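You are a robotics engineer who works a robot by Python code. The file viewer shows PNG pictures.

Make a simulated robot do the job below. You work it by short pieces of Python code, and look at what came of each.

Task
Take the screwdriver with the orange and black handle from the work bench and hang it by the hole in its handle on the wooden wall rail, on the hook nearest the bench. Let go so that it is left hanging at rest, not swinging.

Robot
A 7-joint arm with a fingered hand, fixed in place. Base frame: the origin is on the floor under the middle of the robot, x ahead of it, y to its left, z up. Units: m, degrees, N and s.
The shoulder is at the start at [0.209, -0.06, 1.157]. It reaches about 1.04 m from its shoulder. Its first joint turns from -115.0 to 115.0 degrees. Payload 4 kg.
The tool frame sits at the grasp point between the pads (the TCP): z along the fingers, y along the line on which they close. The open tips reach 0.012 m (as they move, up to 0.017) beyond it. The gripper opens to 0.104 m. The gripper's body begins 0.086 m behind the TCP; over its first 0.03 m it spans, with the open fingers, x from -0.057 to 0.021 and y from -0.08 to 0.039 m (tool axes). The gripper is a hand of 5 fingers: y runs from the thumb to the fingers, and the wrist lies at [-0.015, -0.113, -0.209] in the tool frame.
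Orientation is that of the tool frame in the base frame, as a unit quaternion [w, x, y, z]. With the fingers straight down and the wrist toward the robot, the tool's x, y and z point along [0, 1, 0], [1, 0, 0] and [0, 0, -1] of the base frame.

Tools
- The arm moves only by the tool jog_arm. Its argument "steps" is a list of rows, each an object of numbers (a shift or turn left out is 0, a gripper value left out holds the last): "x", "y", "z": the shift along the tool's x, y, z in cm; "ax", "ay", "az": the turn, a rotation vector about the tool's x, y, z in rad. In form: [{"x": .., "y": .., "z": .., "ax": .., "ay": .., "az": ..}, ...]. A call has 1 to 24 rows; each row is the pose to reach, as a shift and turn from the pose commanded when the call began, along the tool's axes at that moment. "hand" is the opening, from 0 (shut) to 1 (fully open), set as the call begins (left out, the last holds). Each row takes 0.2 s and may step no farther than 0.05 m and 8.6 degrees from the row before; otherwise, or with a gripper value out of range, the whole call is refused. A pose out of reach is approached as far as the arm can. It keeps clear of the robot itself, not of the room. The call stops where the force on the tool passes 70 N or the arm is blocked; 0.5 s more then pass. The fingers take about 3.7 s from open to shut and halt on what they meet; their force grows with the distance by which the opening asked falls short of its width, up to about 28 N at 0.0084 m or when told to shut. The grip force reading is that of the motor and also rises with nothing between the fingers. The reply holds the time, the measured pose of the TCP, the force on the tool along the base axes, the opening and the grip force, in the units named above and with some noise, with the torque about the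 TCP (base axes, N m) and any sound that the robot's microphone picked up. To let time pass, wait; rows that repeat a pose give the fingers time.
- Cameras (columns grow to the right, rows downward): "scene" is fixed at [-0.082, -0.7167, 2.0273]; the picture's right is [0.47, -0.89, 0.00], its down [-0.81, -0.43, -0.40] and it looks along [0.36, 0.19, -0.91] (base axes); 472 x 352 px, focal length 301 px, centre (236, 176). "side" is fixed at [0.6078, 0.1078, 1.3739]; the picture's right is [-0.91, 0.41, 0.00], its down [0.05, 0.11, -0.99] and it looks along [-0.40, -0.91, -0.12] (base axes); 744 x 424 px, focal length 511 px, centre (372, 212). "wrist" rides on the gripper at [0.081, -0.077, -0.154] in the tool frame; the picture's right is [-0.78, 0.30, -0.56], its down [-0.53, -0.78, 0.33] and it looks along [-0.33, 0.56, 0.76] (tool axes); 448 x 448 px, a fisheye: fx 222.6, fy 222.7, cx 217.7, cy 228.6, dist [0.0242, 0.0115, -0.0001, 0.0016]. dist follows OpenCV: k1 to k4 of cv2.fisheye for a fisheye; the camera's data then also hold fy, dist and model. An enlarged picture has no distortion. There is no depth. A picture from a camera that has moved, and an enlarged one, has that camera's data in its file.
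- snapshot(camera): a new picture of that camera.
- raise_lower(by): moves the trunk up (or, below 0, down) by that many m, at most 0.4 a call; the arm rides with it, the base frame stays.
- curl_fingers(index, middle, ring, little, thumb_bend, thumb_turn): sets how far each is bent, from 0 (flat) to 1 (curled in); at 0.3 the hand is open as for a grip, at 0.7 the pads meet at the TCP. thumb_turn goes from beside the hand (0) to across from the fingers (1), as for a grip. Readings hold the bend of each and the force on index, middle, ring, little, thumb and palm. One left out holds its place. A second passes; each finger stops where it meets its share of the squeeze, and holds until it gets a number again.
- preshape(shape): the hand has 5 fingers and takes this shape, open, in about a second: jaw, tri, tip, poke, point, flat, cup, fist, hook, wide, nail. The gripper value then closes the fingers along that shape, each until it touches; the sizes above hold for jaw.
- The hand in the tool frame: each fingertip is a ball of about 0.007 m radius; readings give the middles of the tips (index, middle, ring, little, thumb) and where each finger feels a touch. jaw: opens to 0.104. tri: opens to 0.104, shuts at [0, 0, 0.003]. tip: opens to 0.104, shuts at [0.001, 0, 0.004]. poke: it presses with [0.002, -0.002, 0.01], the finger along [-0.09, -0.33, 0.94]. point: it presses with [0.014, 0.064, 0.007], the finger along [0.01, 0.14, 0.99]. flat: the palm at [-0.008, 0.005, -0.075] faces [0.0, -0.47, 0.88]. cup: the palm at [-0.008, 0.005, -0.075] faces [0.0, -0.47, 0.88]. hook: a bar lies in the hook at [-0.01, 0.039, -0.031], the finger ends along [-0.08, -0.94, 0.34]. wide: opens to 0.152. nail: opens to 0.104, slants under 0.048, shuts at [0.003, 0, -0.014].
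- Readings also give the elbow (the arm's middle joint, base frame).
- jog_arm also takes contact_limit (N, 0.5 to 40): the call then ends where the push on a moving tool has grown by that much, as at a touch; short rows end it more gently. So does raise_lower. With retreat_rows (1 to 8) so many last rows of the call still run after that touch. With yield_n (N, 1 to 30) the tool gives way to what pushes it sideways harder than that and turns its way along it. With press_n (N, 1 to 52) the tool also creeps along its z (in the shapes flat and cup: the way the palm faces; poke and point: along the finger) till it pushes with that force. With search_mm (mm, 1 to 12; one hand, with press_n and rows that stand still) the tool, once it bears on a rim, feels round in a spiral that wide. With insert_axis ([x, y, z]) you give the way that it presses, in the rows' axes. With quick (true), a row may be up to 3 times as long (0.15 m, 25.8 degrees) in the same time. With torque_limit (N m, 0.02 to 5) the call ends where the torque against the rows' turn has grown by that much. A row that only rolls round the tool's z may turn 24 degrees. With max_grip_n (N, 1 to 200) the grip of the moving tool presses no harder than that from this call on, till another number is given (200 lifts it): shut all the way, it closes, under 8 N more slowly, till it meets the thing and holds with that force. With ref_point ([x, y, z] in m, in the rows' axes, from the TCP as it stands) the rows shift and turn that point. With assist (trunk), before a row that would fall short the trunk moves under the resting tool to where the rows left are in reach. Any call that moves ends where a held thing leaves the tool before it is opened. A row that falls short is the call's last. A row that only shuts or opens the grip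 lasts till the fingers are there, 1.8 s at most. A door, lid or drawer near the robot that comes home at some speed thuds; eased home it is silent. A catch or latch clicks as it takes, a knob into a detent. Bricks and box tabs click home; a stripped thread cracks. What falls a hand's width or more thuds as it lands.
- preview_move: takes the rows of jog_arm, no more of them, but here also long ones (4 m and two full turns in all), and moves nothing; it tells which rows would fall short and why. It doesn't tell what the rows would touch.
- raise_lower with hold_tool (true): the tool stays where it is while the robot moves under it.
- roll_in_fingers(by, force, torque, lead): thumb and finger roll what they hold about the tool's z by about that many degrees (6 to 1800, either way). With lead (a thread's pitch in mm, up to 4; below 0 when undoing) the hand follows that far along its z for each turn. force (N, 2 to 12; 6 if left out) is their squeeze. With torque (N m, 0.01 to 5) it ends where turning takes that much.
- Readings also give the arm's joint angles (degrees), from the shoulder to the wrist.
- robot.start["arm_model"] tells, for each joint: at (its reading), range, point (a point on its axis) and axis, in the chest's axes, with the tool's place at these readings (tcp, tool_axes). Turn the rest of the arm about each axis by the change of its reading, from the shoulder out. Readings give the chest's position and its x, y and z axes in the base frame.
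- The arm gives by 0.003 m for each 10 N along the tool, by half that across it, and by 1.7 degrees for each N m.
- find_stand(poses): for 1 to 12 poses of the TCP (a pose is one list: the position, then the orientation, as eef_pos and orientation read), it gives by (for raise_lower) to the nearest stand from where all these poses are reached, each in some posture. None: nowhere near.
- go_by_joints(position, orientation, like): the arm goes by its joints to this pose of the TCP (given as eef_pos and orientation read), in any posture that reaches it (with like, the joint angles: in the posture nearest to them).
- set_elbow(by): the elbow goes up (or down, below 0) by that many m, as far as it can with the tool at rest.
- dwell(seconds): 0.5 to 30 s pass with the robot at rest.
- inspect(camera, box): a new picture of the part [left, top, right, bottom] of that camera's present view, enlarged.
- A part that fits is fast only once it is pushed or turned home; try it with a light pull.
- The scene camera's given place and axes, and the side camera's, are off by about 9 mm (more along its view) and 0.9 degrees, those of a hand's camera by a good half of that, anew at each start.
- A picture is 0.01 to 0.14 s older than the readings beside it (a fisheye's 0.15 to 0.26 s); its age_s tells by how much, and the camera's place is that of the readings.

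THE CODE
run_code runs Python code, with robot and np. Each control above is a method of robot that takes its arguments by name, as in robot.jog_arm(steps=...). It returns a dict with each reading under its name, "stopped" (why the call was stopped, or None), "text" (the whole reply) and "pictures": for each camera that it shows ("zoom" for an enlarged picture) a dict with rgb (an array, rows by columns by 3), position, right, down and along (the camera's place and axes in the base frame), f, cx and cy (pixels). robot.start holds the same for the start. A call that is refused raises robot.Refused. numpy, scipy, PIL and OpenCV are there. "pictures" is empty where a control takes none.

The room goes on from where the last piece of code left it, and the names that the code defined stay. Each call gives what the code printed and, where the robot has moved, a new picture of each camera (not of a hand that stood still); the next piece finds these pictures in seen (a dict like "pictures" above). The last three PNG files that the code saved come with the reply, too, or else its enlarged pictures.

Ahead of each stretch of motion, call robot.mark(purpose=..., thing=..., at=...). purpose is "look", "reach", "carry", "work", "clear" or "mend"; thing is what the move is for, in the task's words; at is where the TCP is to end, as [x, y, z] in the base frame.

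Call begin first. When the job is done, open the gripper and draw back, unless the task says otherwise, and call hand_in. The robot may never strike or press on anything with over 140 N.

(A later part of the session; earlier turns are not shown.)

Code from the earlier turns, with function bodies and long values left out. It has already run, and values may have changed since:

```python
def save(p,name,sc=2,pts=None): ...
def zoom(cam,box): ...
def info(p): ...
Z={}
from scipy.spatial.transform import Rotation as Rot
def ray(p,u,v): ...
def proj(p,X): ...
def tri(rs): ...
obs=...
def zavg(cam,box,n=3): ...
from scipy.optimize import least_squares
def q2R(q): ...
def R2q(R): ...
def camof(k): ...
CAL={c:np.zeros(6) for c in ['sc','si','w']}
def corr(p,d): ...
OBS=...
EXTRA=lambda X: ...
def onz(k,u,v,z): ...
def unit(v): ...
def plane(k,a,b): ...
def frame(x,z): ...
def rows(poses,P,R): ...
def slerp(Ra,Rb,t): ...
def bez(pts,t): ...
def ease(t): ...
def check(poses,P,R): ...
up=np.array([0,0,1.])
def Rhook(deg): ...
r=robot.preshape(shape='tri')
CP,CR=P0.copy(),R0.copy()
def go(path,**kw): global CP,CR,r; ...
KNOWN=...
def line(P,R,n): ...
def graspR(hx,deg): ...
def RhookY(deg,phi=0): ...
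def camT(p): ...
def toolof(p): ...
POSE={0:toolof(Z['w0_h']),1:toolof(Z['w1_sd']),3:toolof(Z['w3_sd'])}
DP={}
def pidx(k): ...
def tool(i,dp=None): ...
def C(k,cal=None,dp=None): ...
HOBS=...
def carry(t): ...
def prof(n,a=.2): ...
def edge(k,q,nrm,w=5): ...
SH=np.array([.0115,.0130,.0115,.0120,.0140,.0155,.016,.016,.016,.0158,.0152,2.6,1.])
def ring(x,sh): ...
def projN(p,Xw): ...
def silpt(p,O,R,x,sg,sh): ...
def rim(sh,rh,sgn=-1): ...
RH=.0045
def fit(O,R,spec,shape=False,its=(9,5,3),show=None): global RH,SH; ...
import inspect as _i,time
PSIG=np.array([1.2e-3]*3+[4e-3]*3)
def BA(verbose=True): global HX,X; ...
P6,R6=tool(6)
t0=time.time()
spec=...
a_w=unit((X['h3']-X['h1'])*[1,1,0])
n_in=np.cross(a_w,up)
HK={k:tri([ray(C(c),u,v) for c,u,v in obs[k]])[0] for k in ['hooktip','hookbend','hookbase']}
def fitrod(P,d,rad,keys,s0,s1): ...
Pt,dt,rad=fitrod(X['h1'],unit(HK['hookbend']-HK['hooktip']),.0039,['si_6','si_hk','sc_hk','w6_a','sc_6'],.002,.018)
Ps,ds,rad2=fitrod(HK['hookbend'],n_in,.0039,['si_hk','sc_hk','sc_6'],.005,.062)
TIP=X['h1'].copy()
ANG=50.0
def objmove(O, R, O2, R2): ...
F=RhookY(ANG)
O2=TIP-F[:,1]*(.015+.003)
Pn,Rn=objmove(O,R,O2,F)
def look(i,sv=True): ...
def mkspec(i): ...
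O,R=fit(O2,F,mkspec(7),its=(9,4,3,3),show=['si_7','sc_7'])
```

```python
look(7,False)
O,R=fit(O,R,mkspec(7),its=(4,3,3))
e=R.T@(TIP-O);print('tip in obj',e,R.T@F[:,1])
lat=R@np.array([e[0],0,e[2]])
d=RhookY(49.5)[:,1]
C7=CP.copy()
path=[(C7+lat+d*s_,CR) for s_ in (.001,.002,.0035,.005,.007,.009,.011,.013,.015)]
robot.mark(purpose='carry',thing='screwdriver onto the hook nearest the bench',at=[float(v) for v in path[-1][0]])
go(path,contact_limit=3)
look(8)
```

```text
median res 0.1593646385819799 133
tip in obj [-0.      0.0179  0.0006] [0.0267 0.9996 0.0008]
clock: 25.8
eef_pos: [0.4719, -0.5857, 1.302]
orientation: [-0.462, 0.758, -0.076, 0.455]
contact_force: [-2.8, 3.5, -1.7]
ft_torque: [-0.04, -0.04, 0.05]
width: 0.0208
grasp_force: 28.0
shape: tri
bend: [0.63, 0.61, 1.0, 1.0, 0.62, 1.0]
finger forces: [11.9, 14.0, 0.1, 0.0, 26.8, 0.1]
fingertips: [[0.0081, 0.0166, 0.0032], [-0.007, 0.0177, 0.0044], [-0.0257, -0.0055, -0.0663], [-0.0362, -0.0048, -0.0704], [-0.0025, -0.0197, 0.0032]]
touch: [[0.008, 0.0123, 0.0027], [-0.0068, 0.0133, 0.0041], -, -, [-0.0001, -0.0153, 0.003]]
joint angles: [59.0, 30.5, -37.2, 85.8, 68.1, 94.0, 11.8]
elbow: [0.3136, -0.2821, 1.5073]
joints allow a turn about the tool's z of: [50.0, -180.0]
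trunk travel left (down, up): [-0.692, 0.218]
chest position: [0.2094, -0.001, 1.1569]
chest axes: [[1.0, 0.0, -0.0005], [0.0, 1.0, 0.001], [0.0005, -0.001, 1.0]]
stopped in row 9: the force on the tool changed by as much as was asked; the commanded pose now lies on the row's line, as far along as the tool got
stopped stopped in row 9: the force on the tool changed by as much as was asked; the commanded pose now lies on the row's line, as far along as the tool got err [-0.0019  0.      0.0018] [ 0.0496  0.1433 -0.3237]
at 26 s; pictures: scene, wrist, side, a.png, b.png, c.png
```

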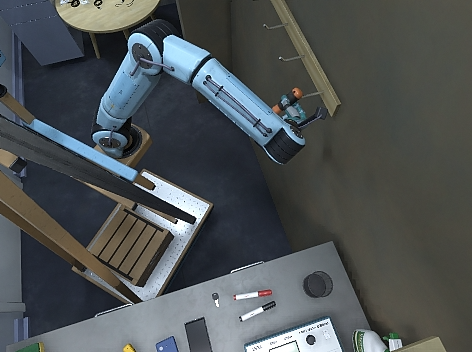

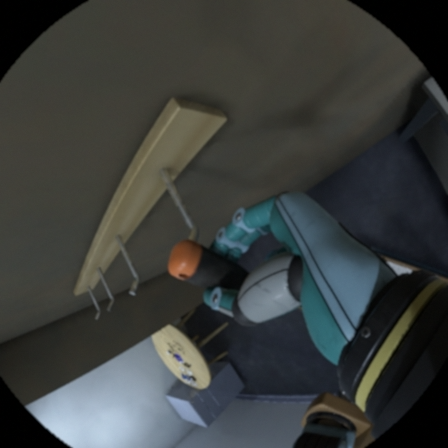

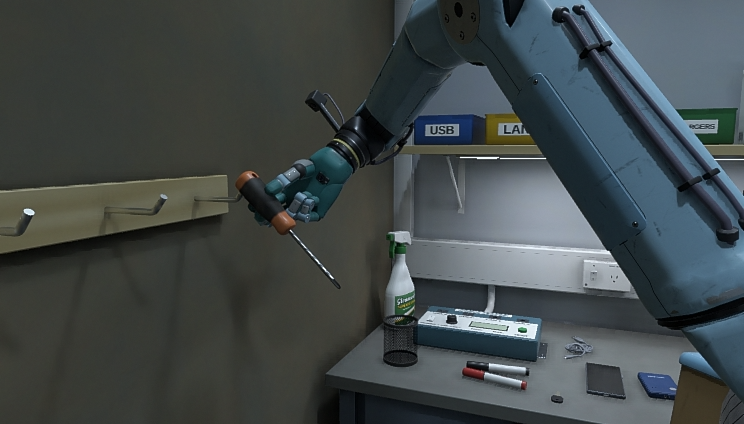

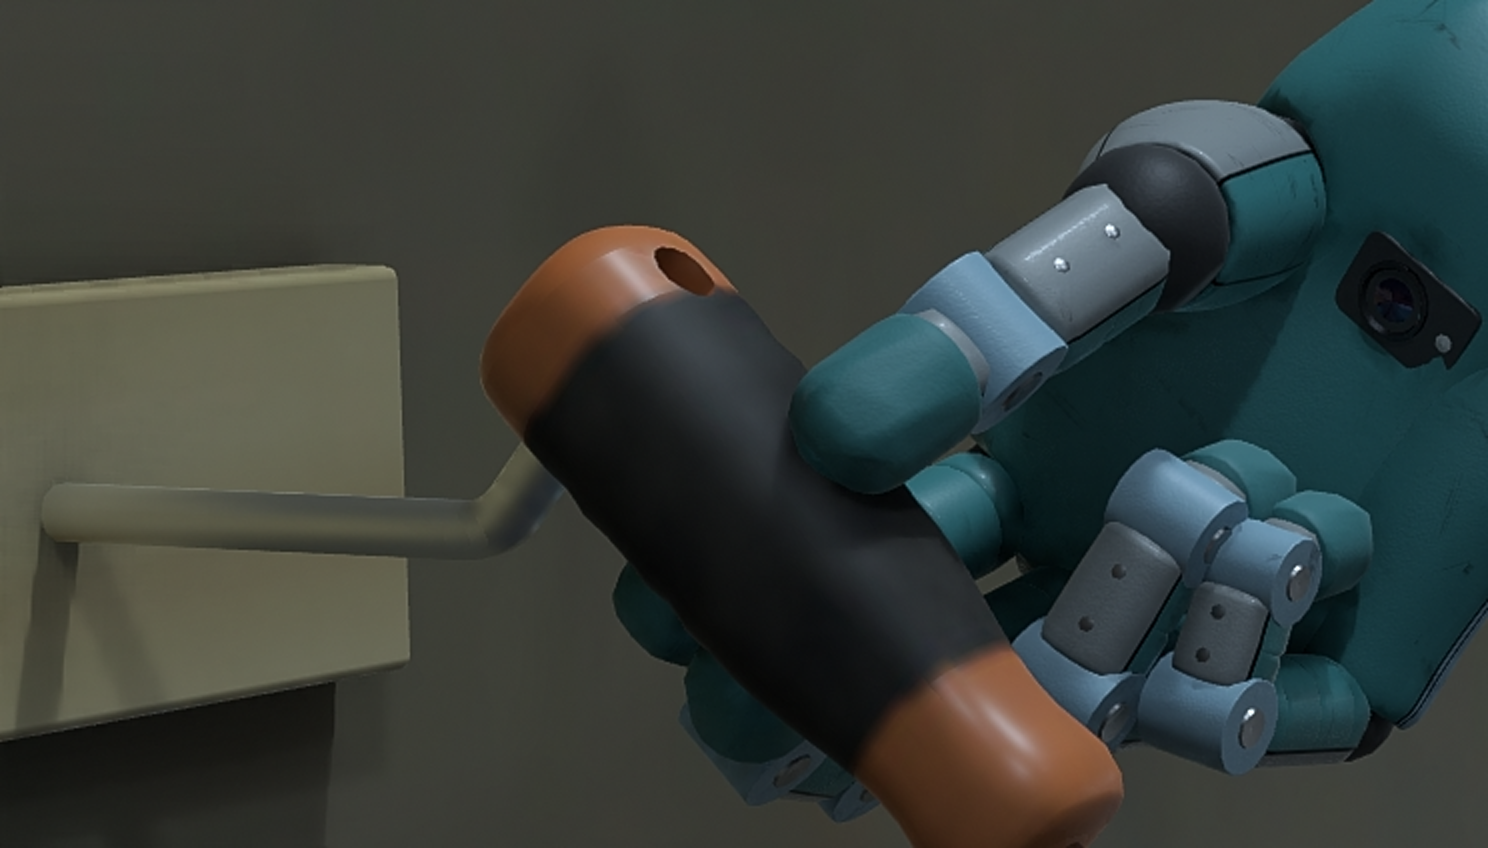

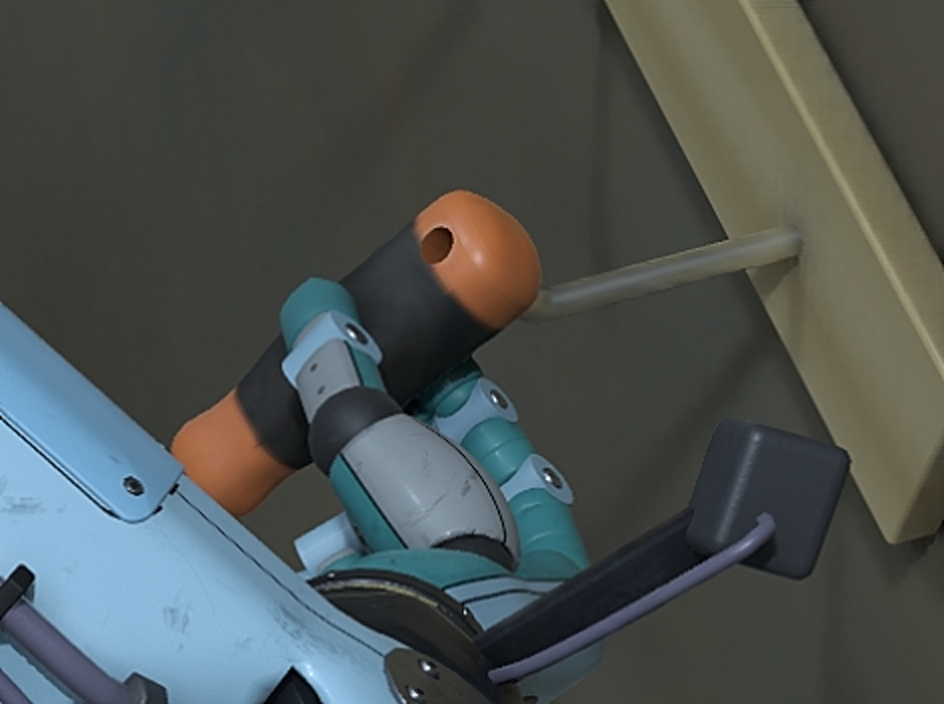

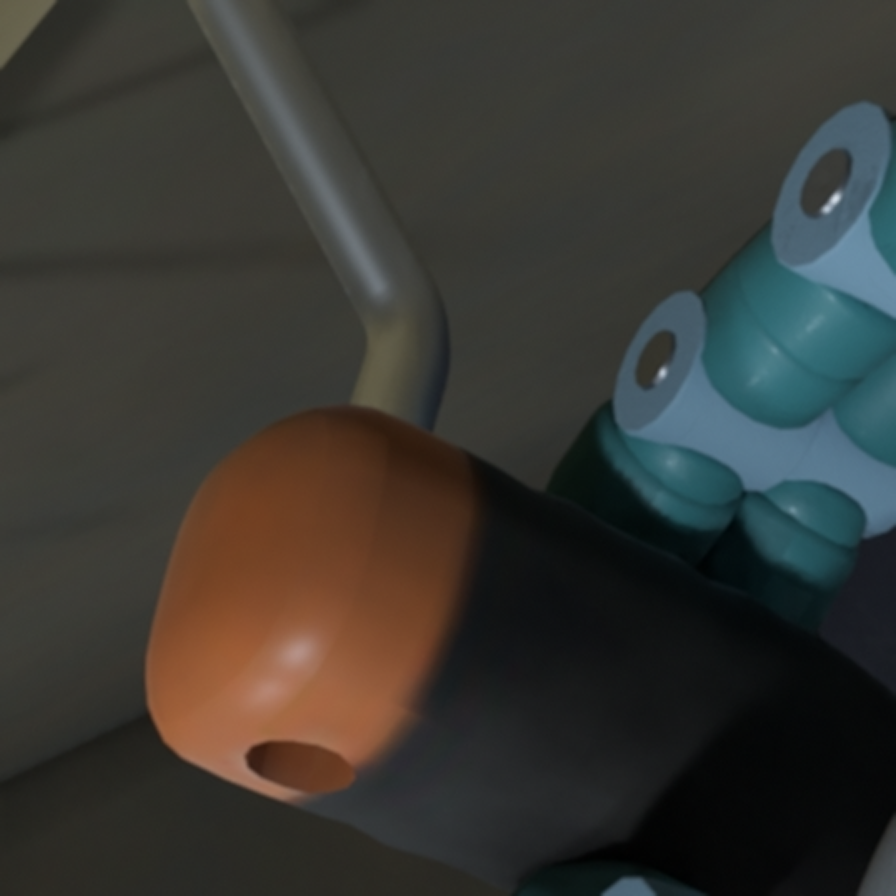

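```python
BEND=TIP+n_in*.0153-up*.0179
def rep(O,R):
    W=np.c_[n_in,a_w,up]
    print('O-TIP (in,along,up) mm',W.T@(O-TIP)*1e3,'hole angle',np.degrees(np.arcsin(-R[2,1])),'yaw',np.degrees(np.arcsin(R[:,1]@a_w)),'swing',np.degrees(np.arcsin(R[:,0]@a_w)))
    t,b=R.T@(TIP-O),R.T@(BEND-O);print('tip in obj mm',t*1e3,'bend',b*1e3)
    if b[1]>.015: m=t+(b-t)*(.015-t[1])/(b[1]-t[1])
    else: n=R.T@n_in;m=b+n*(.015-b[1])/n[1]
    print('rod at far mouth',m*1e3)
    f=np.array(r.get('mean force',r['contact_force']))-[0,0,-1.];print('force in obj',R.T@f,'wall',W.T@f,'torque obj',R.T@np.array(r['ft_torque']))
def init(i,hs,hc_,ang):
    h,e=tri([ray(C(f'si_{i}'),hs[0]/2,hs[1]/2),ray(C(f'sc_{i}'),hc_[0]/2,hc_[1]/2)]);Rr=RhookY(ang);return h+Rr[:,1]*.0148,Rr
O,R=init(8,(685,272),(438,244),44)
O,R=fit(O,R,mkspec(8),its=(9,4,3,3),show=['si_8','sc_8']);rep(O,R)
```

```text
median res 0.17859577556057027 132
O-TIP (in,along,up) mm [-5.0288  0.3715  5.9129] hole angle 45.56326861381179 yaw -0.9891016871274128 swing 0.401764782960703
tip in obj mm [-0.5495  7.7481 -0.234 ] bend [-2.1507 31.2377  0.1828]
rod at far mouth [-1.0439 15.     -0.1053]
force in obj [-3.6686 -2.6271  0.4689] wall [-4.4555  0.4884 -0.7   ] torque obj [ 0.0347 -0.0347 -0.0574]
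at 26 s; pictures: a.png, b.png
```

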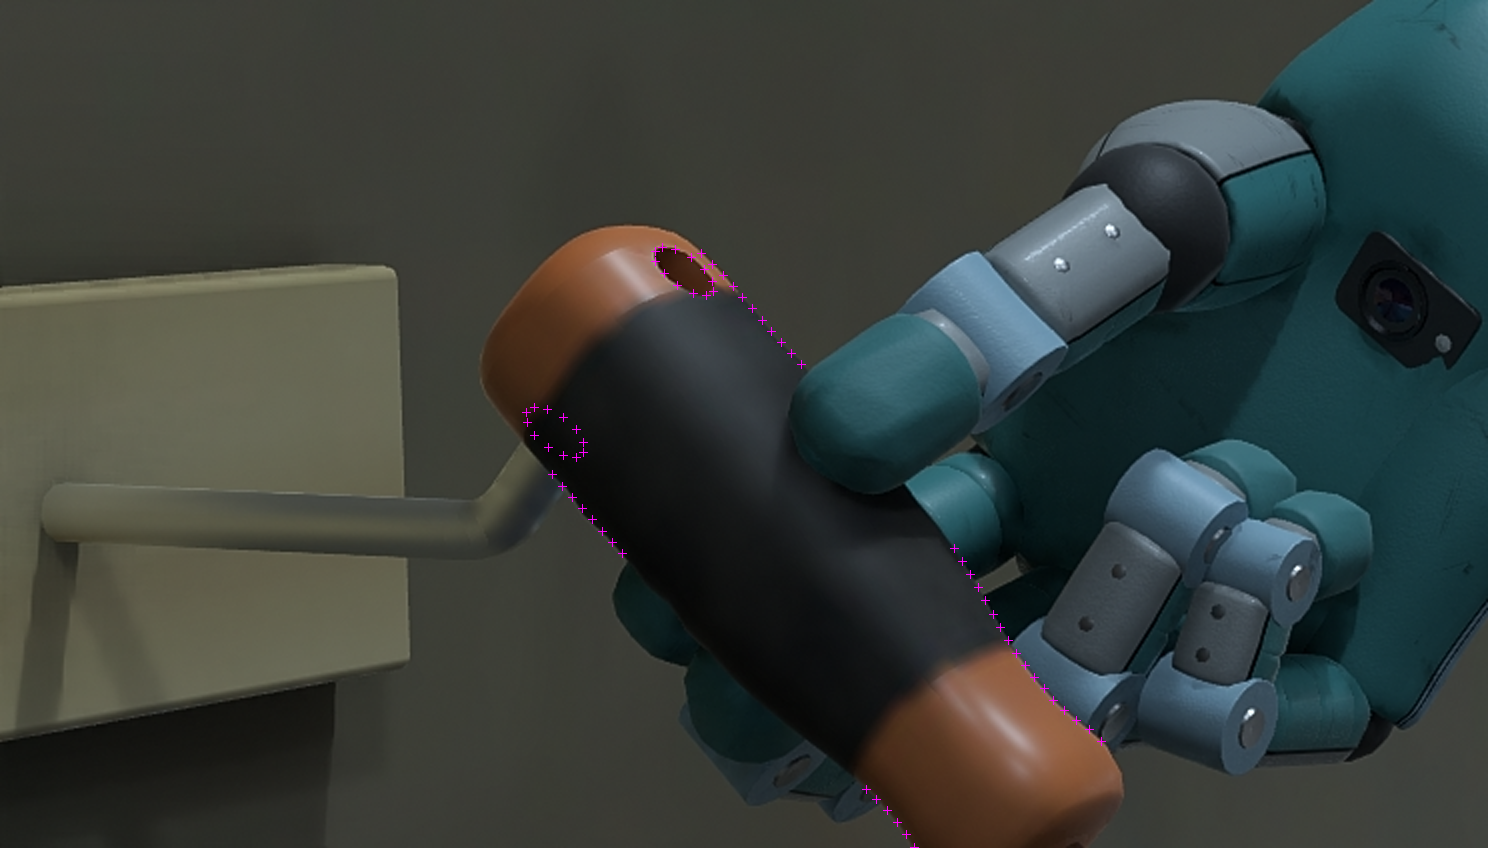

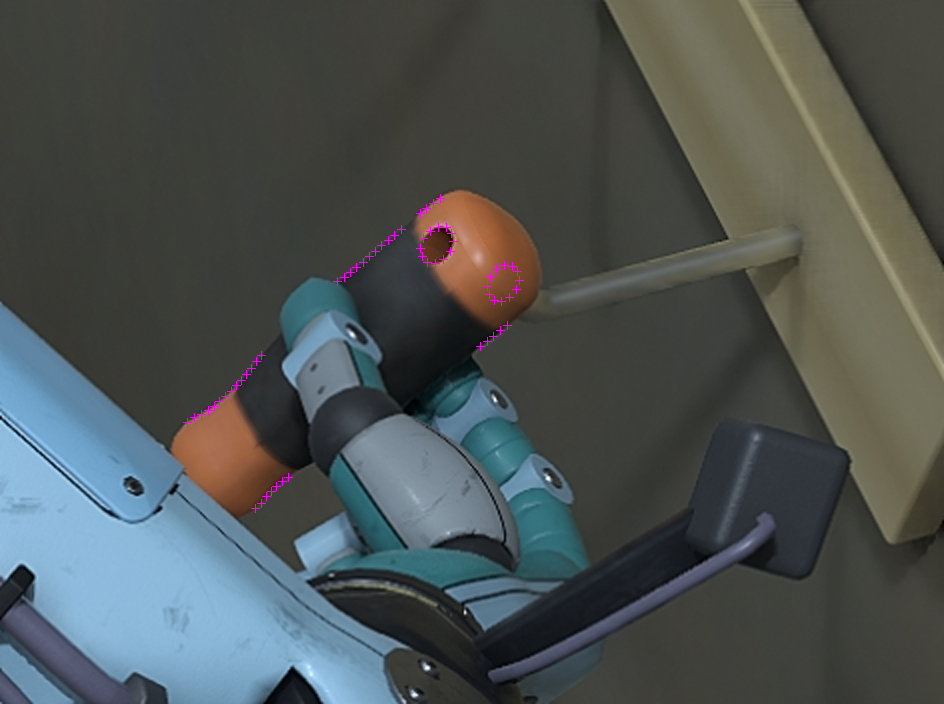

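```python
CP=C7+lat+d*.0135
C8=CP.copy();xo=RhookY(49.5)[:,0]
path=[(C8-xo*a_+d*s_,CR) for a_,s_ in ((.001,0),(.0018,.0003),(.002,.0012),(.002,.0027),(.002,.0045),(.002,.0065),(.002,.0085),(.002,.010))]
robot.mark(purpose='carry',thing='screwdriver onto the hook nearest the bench',at=[float(v) for v in path[-1][0]])
go(path,contact_limit=6)
look(9)
O8,Ro8=O,R
```

```text
clock: 27.8
eef_pos: [0.4759, -0.5888, 1.293]
orientation: [-0.462, 0.758, -0.075, 0.455]
contact_force: [-1.6, 2.3, -1.6]
ft_torque: [-0.08, -0.05, 0.03]
width: 0.0207
grasp_force: 28.0
shape: tri
bend: [0.63, 0.62, 1.0, 1.0, 0.6, 1.0]
finger forces: [12.1, 14.1, 0.0, 0.1, 27.1, 0.1]
fingertips: [[0.0081, 0.0166, 0.0032], [-0.0066, 0.0177, 0.0029], [-0.0257, -0.0055, -0.0663], [-0.0362, -0.0048, -0.0704], [0.0018, -0.021, 0.0025]]
touch: [[0.0075, 0.0129, 0.0031], [-0.0077, 0.0126, 0.0041], -, -, [0.0017, -0.0162, 0.0024]]
joint angles: [59.1, 31.3, -36.8, 85.7, 68.6, 93.4, 11.2]
elbow: [0.3179, -0.2857, 1.5016]
joints allow a turn about the tool's z of: [50.0, -180.0]
trunk travel left (down, up): [-0.692, 0.218]
chest position: [0.2094, -0.0011, 1.1569]
chest axes: [[1.0, 0.0, -0.0005], [0.0, 1.0, 0.001], [0.0005, -0.001, 1.0]]
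stopped None err [-0.0007 -0.0002  0.0006] [ 0.1015  0.0903 -0.4106]
at 28 s; pictures: scene, wrist, side, a.png, b.png, c.png
```

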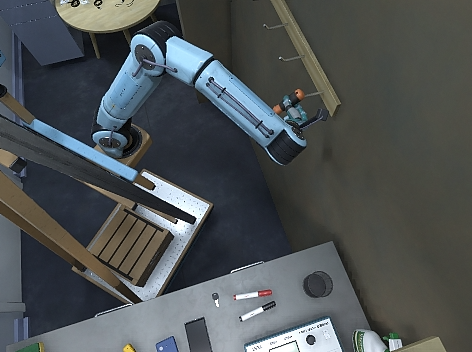

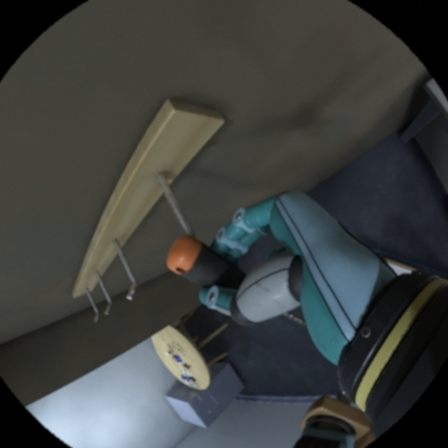

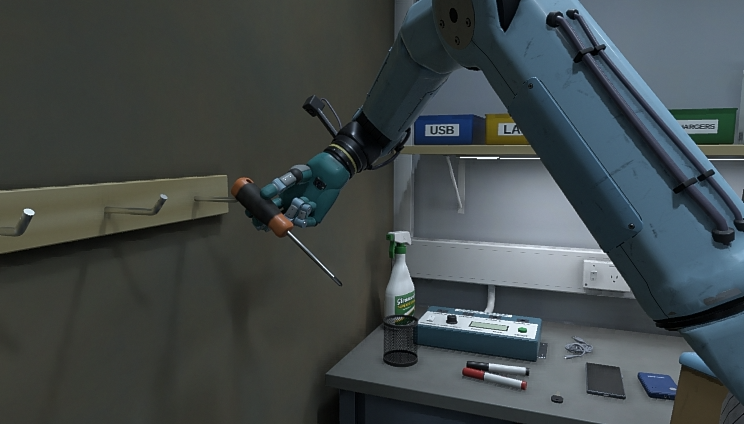

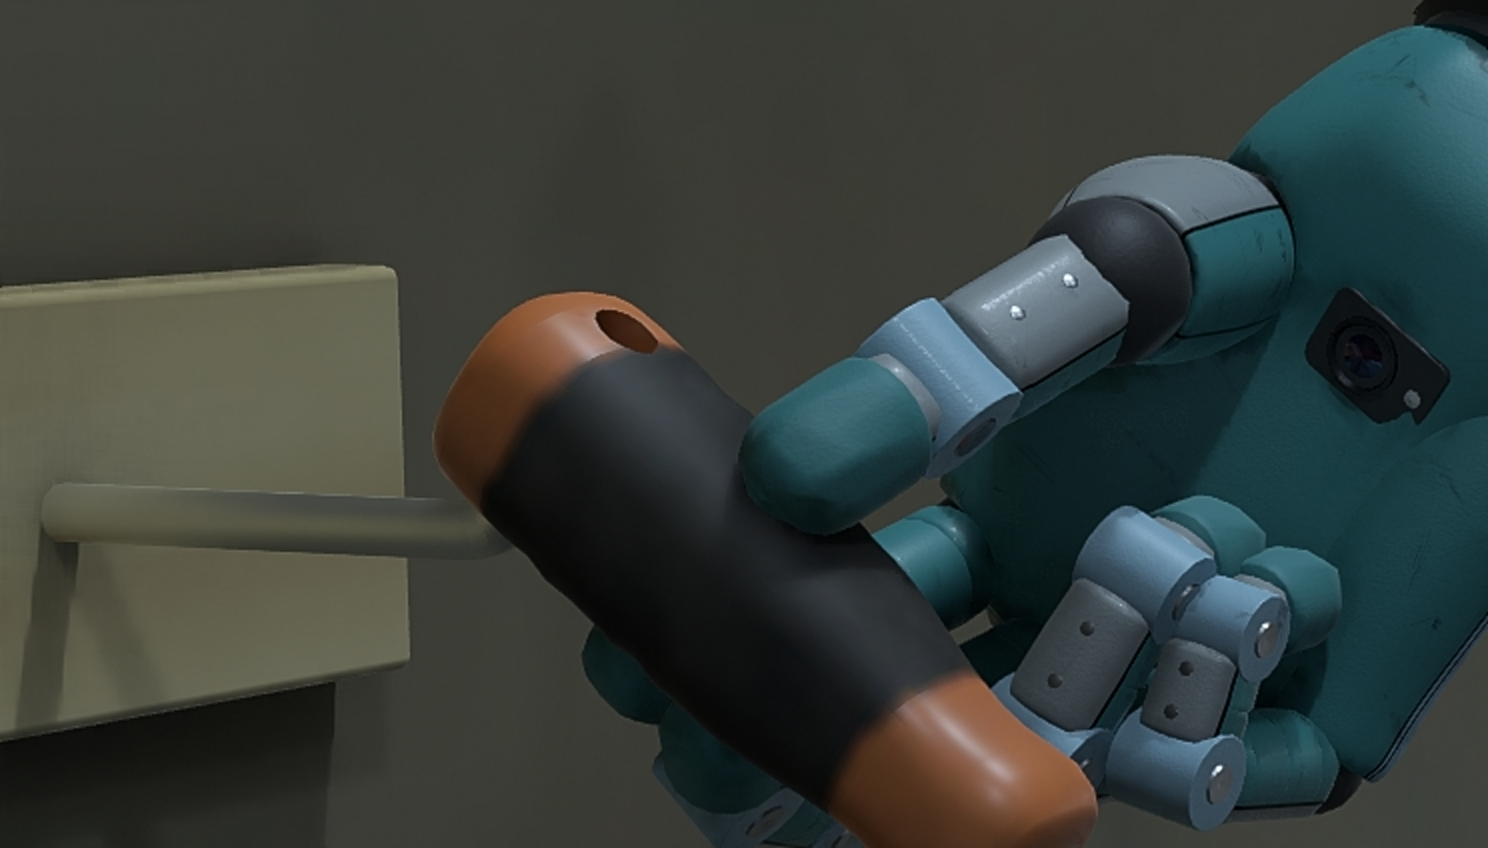

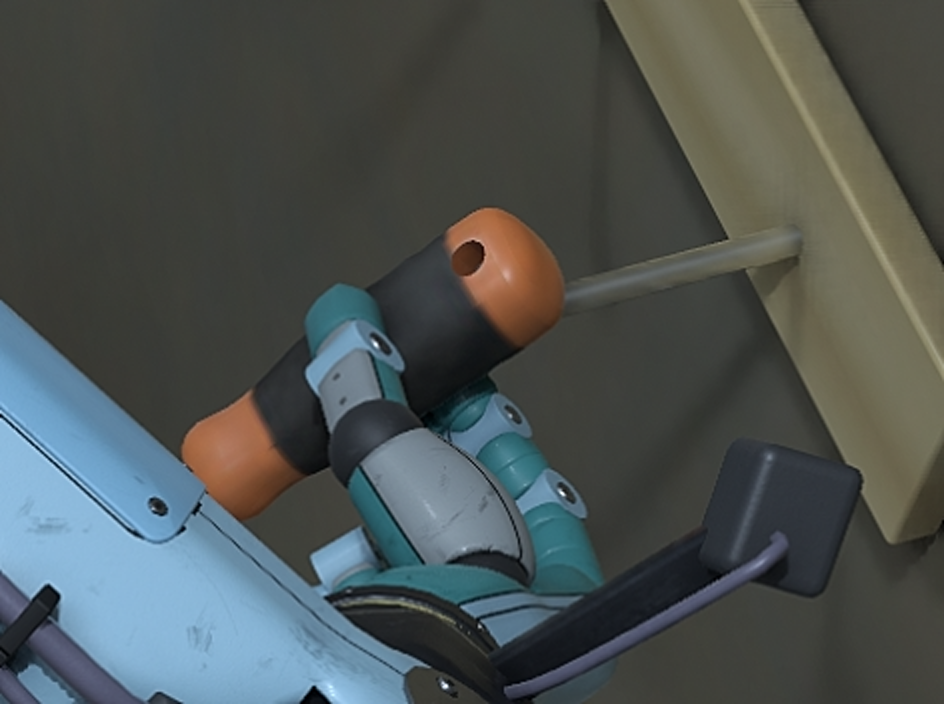

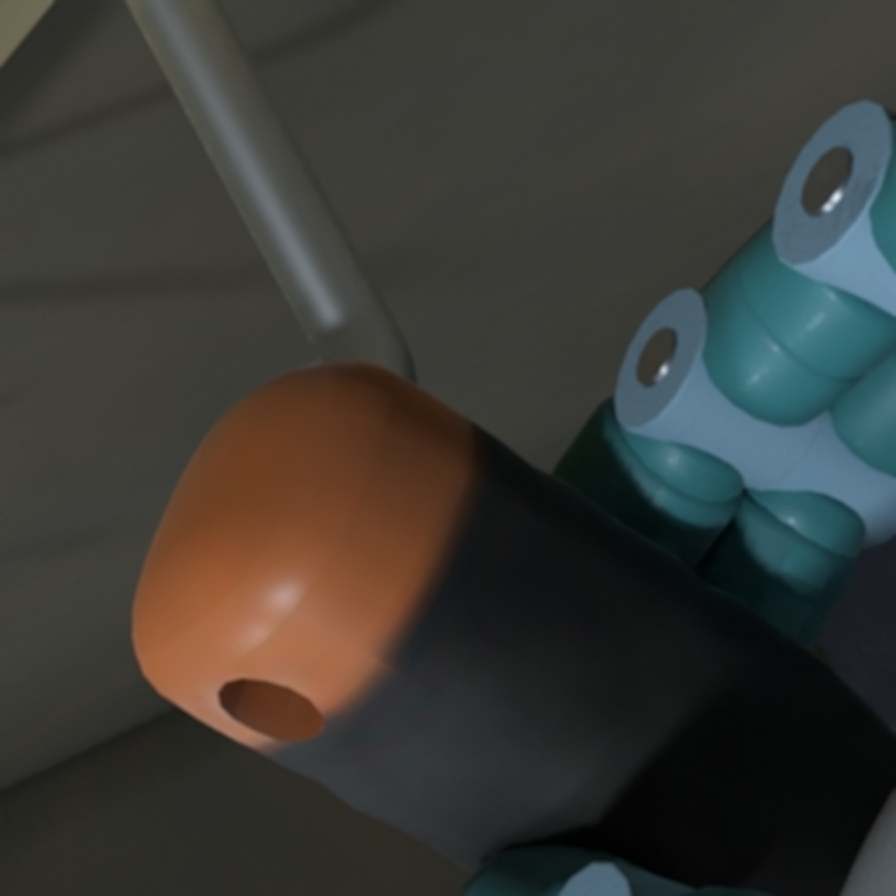

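```python
O,R=init(9,(627,331),(468,258),51)
def mk2(i): return {f'si_{i}':([(1,-.014,.004),(-1,-.022,-.008),(1,-.080,-.048),(-1,-.068,-.060)],True),f'sc_{i}':([(1,-.010,-.002),(-1,-.026,.004),(-1,-.080,-.054),(1,-.080,-.068)],True)}
O,R=fit(O,R,mk2(9),its=(9,4,3,3),show=['si_9','sc_9']);rep(O,R)
```

```text
median res 0.16784230804750302 129
O-TIP (in,along,up) mm [ 3.142  -0.2209 -2.8923] hole angle 51.03319218976342 yaw -2.0310333428831195 swing -0.6416551389971129
tip in obj mm [-0.6281 -4.2294  0.064 ] bend [ 0.0199 19.2945  0.9056]
rod at far mouth [-0.0984 15.      0.752 ]
force in obj [-2.5279 -1.2828  0.4174] wall [-2.7584  0.4909 -0.6   ] torque obj [ 0.0035 -0.0333 -0.0932]
at 28 s; pictures: a.png, b.png
```

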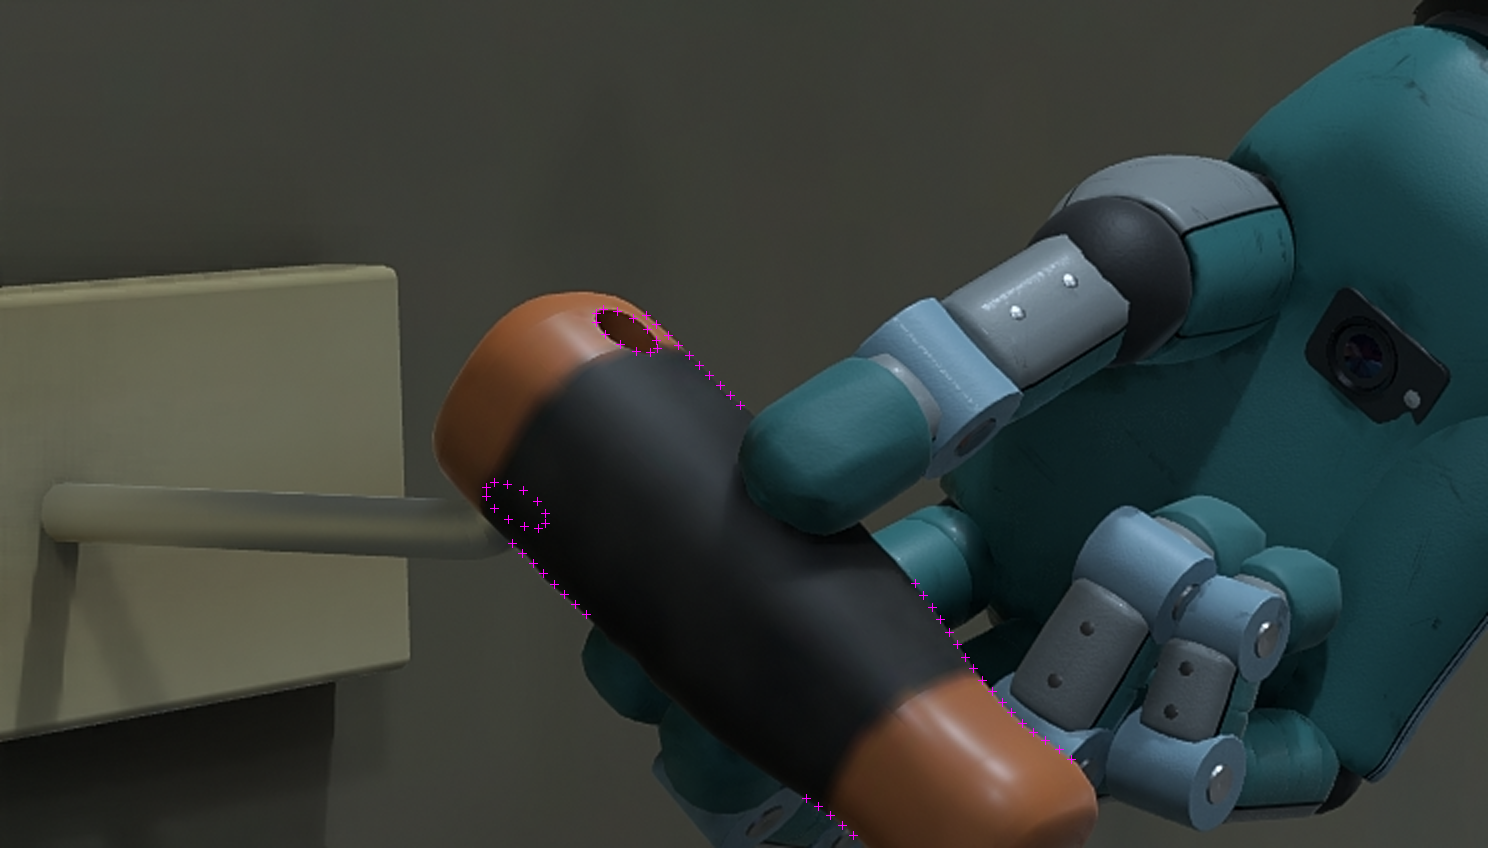

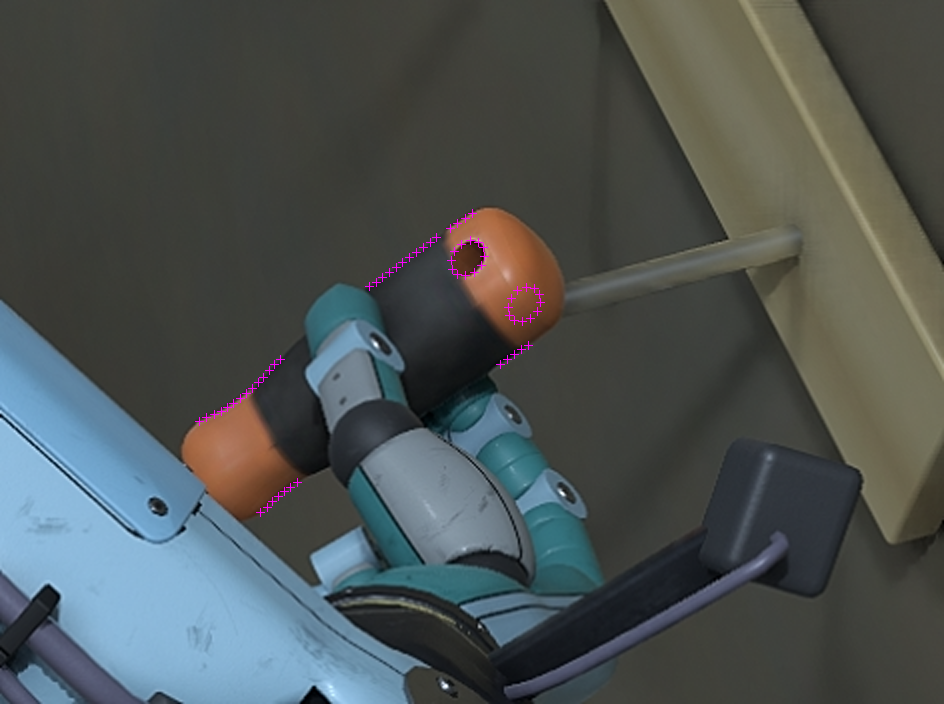

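```python
O9,Ro9=O,R
C9=CP.copy();E9=np.array(r['eef_pos'])
path=[(C9-xo*a_+d*s_,CR) for a_,s_ in ((.0003,.001),(.0005,.0022),(.0005,.0035),(.0005,.005),(.0005,.0065),(.0005,.008),(.0005,.0095))]
robot.mark(purpose='carry',thing='screwdriver onto the hook nearest the bench',at=[float(v) for v in path[-1][0]])
go(path,contact_limit=5)
look(10)
```

```text
clock: 29.8
eef_pos: [0.4807, -0.594, 1.288]
orientation: [-0.461, 0.758, -0.075, 0.455]
contact_force: [0.3, 0.5, 3.7]
ft_torque: [-0.12, -0.18, 0.04]
width: 0.0208
grasp_force: 27.5
shape: tri
bend: [0.63, 0.63, 1.0, 1.0, 0.6, 1.0]
finger forces: [11.0, 14.1, 0.0, 0.0, 28.6, 0.0]
fingertips: [[0.0089, 0.0168, 0.003], [-0.0088, 0.0165, 0.0032], [-0.0257, -0.0055, -0.0663], [-0.0362, -0.0048, -0.0704], [-0.0008, -0.0216, 0.0031]]
touch: [[0.0089, 0.0124, 0.0033], [-0.0083, 0.0132, 0.0033], -, -, [0.0, -0.0155, 0.0031]]
joint angles: [59.2, 32.2, -36.5, 85.2, 69.1, 93.0, 11.0]
elbow: [0.317, -0.289, 1.4985]
joints allow a turn about the tool's z of: [50.0, -180.0]
trunk travel left (down, up): [-0.692, 0.218]
chest position: [0.2094, -0.001, 1.157]
chest axes: [[1.0, 0.0, -0.0005], [0.0, 1.0, 0.001], [0.0005, -0.001, 1.0]]
stopped None err [-0.     -0.0013  0.0031] [ 0.0146  0.0992 -0.4626]
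at 30 s; pictures: scene, wrist, side, a.png, b.png, c.png
```

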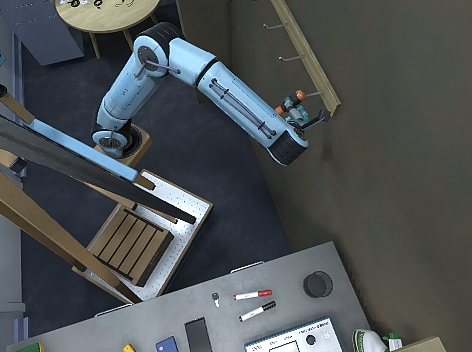

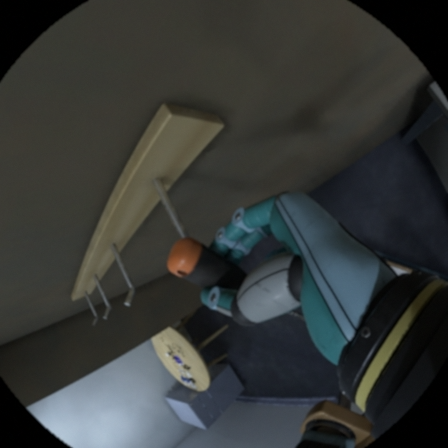

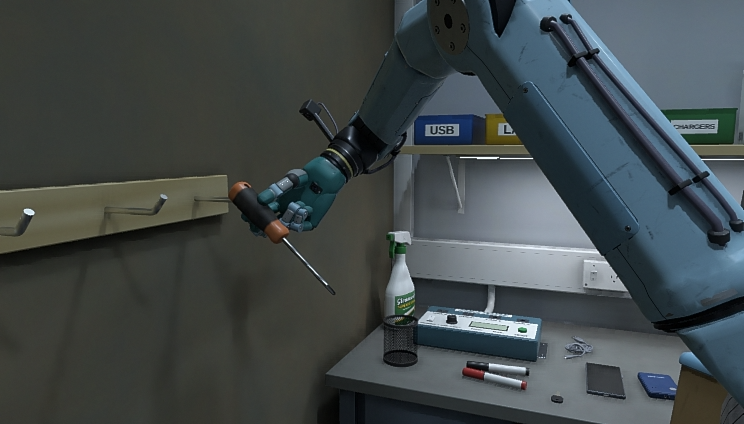

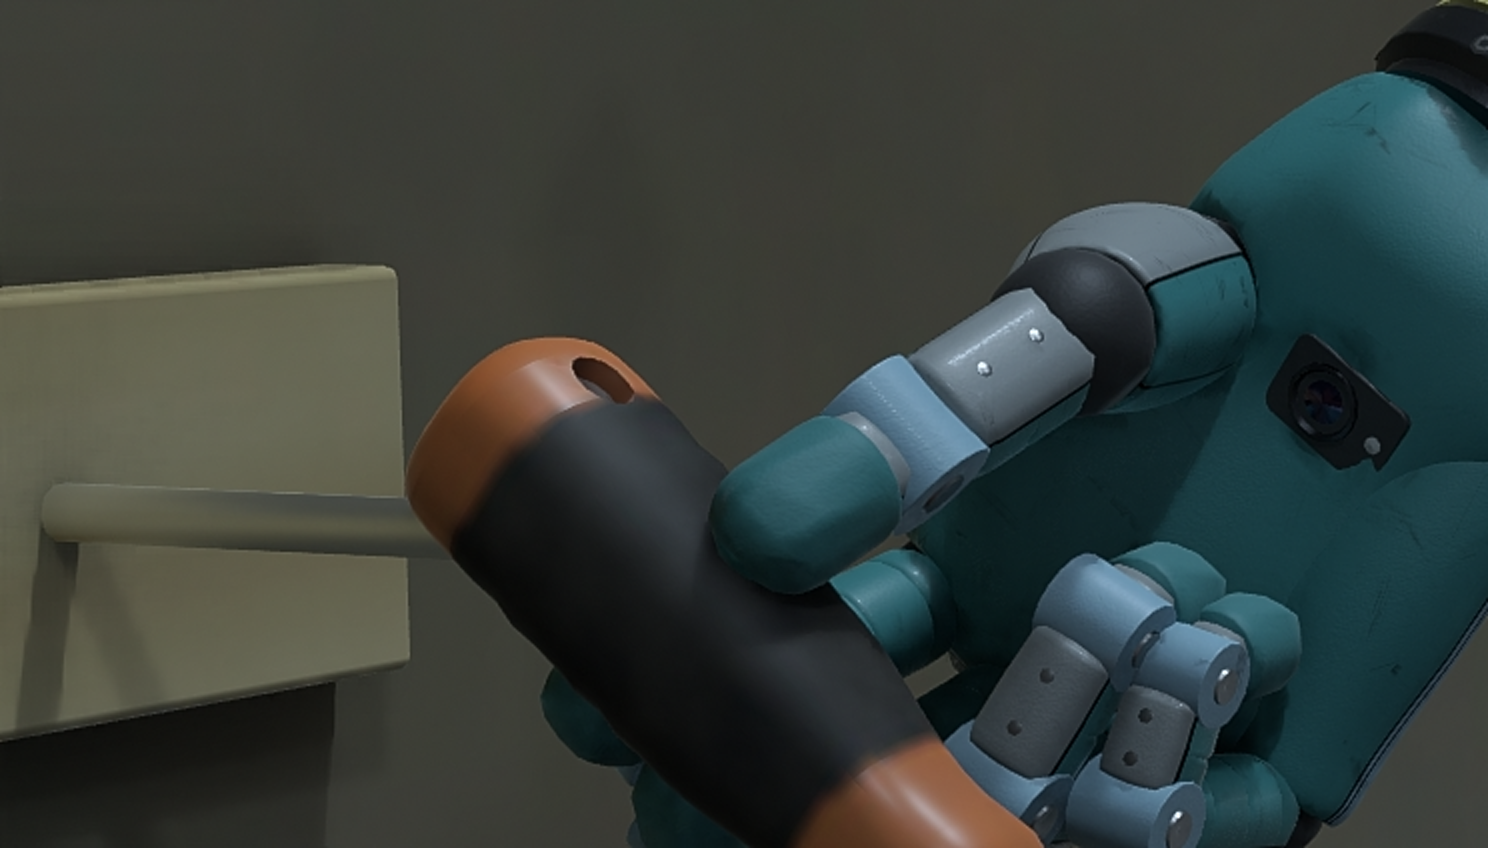

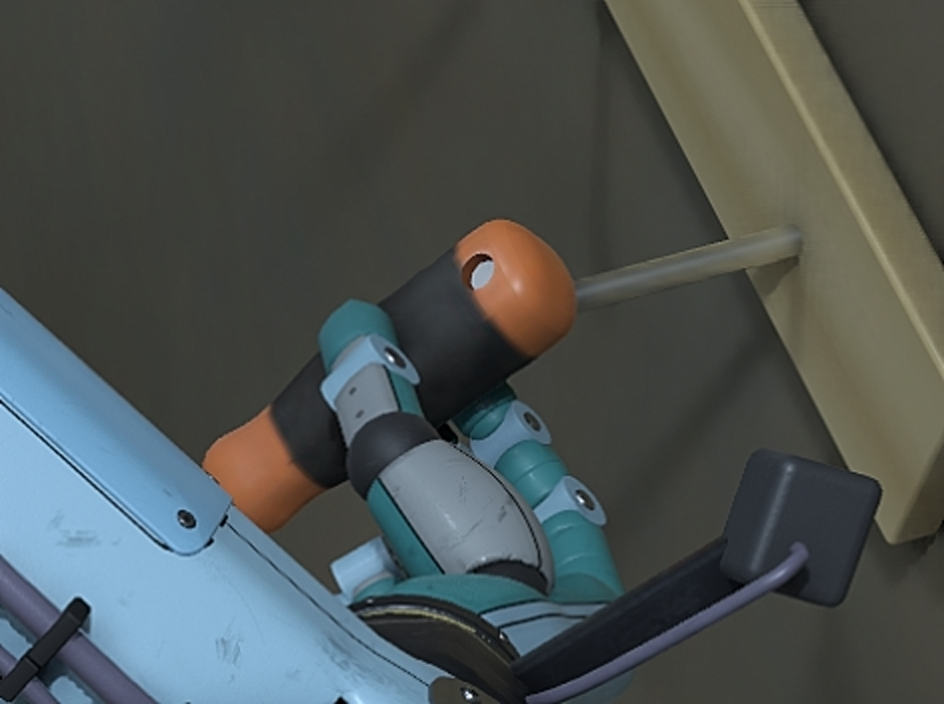

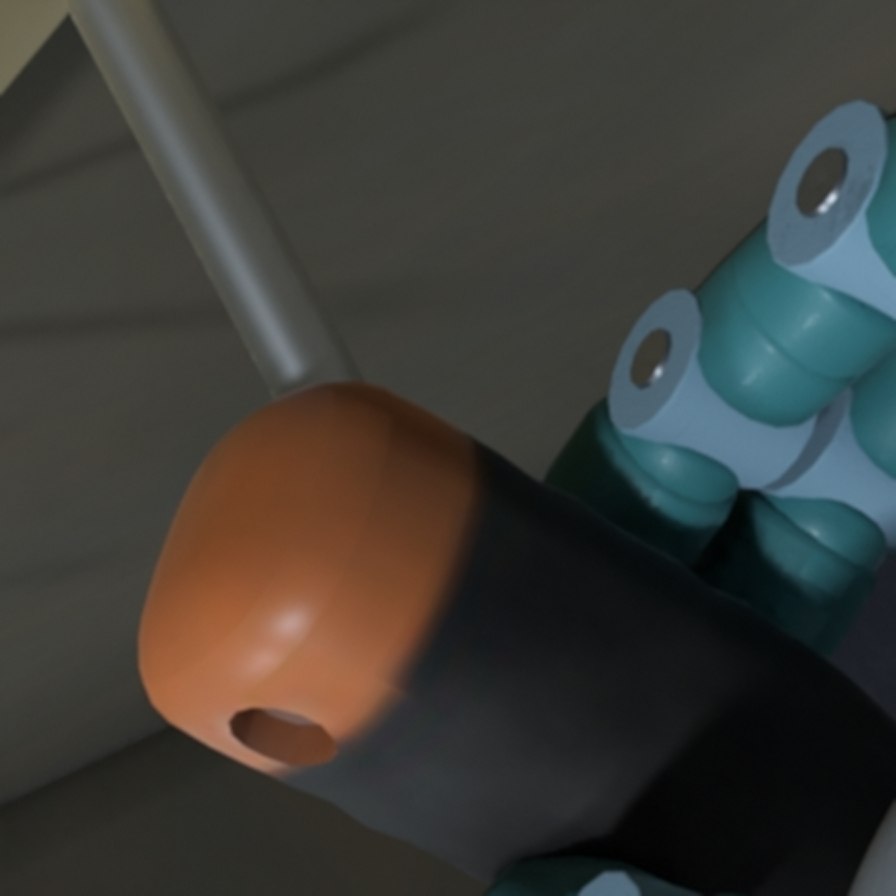

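```python
def look(i,sv=True):
    Z[f'si_{i}']=zavg('side',[190,165,310,255]);Z[f'sc_{i}']=zavg('scene',[262,75,340,133]);Z[f'w{i}_a']=zavg('wrist',[150,185,260,295]);POSE[i]=toolof(Z[f'w{i}_a']);DP[i]=DP[6].copy()
    if sv:
        save(Z[f'si_{i}'],'a.png');save(Z[f'sc_{i}'],'b.png');save(Z[f'w{i}_a'],'c.png')
O,R=init(10,(604,381),(479,272),48)
look(10,False)
def mk2(i): return {f'si_{i}':([(1,-.014,.004),(-1,-.022,-.008),(1,-.080,-.048),(-1,-.080,-.064)],False),f'sc_{i}':([(1,-.010,-.002),(-1,-.026,.004),(-1,-.080,-.054),(1,-.076,-.068)],True)}
O,R=fit(O,R,mk2(10),its=(9,4,2,2),show=['si_10','sc_10']);rep(O,R)
```

```text
median res 0.18146443282930907 104
O-TIP (in,along,up) mm [ 7.4686  0.0086 -8.7447] hole angle 48.216433349808746 yaw -1.8648195187354664 swing -0.33919700186651724
tip in obj mm [  0.2531 -11.4909  -0.3813] bend [-0.2559 12.0391  0.3818]
rod at far mouth [ 3.0627 15.      0.4979]
force in obj [ 3.0208 -3.6177  0.4659] wall [-0.1423  0.5655  4.7   ] torque obj [ 0.0598  0.0055 -0.2117]
at 30 s; pictures: a.png, b.png
```

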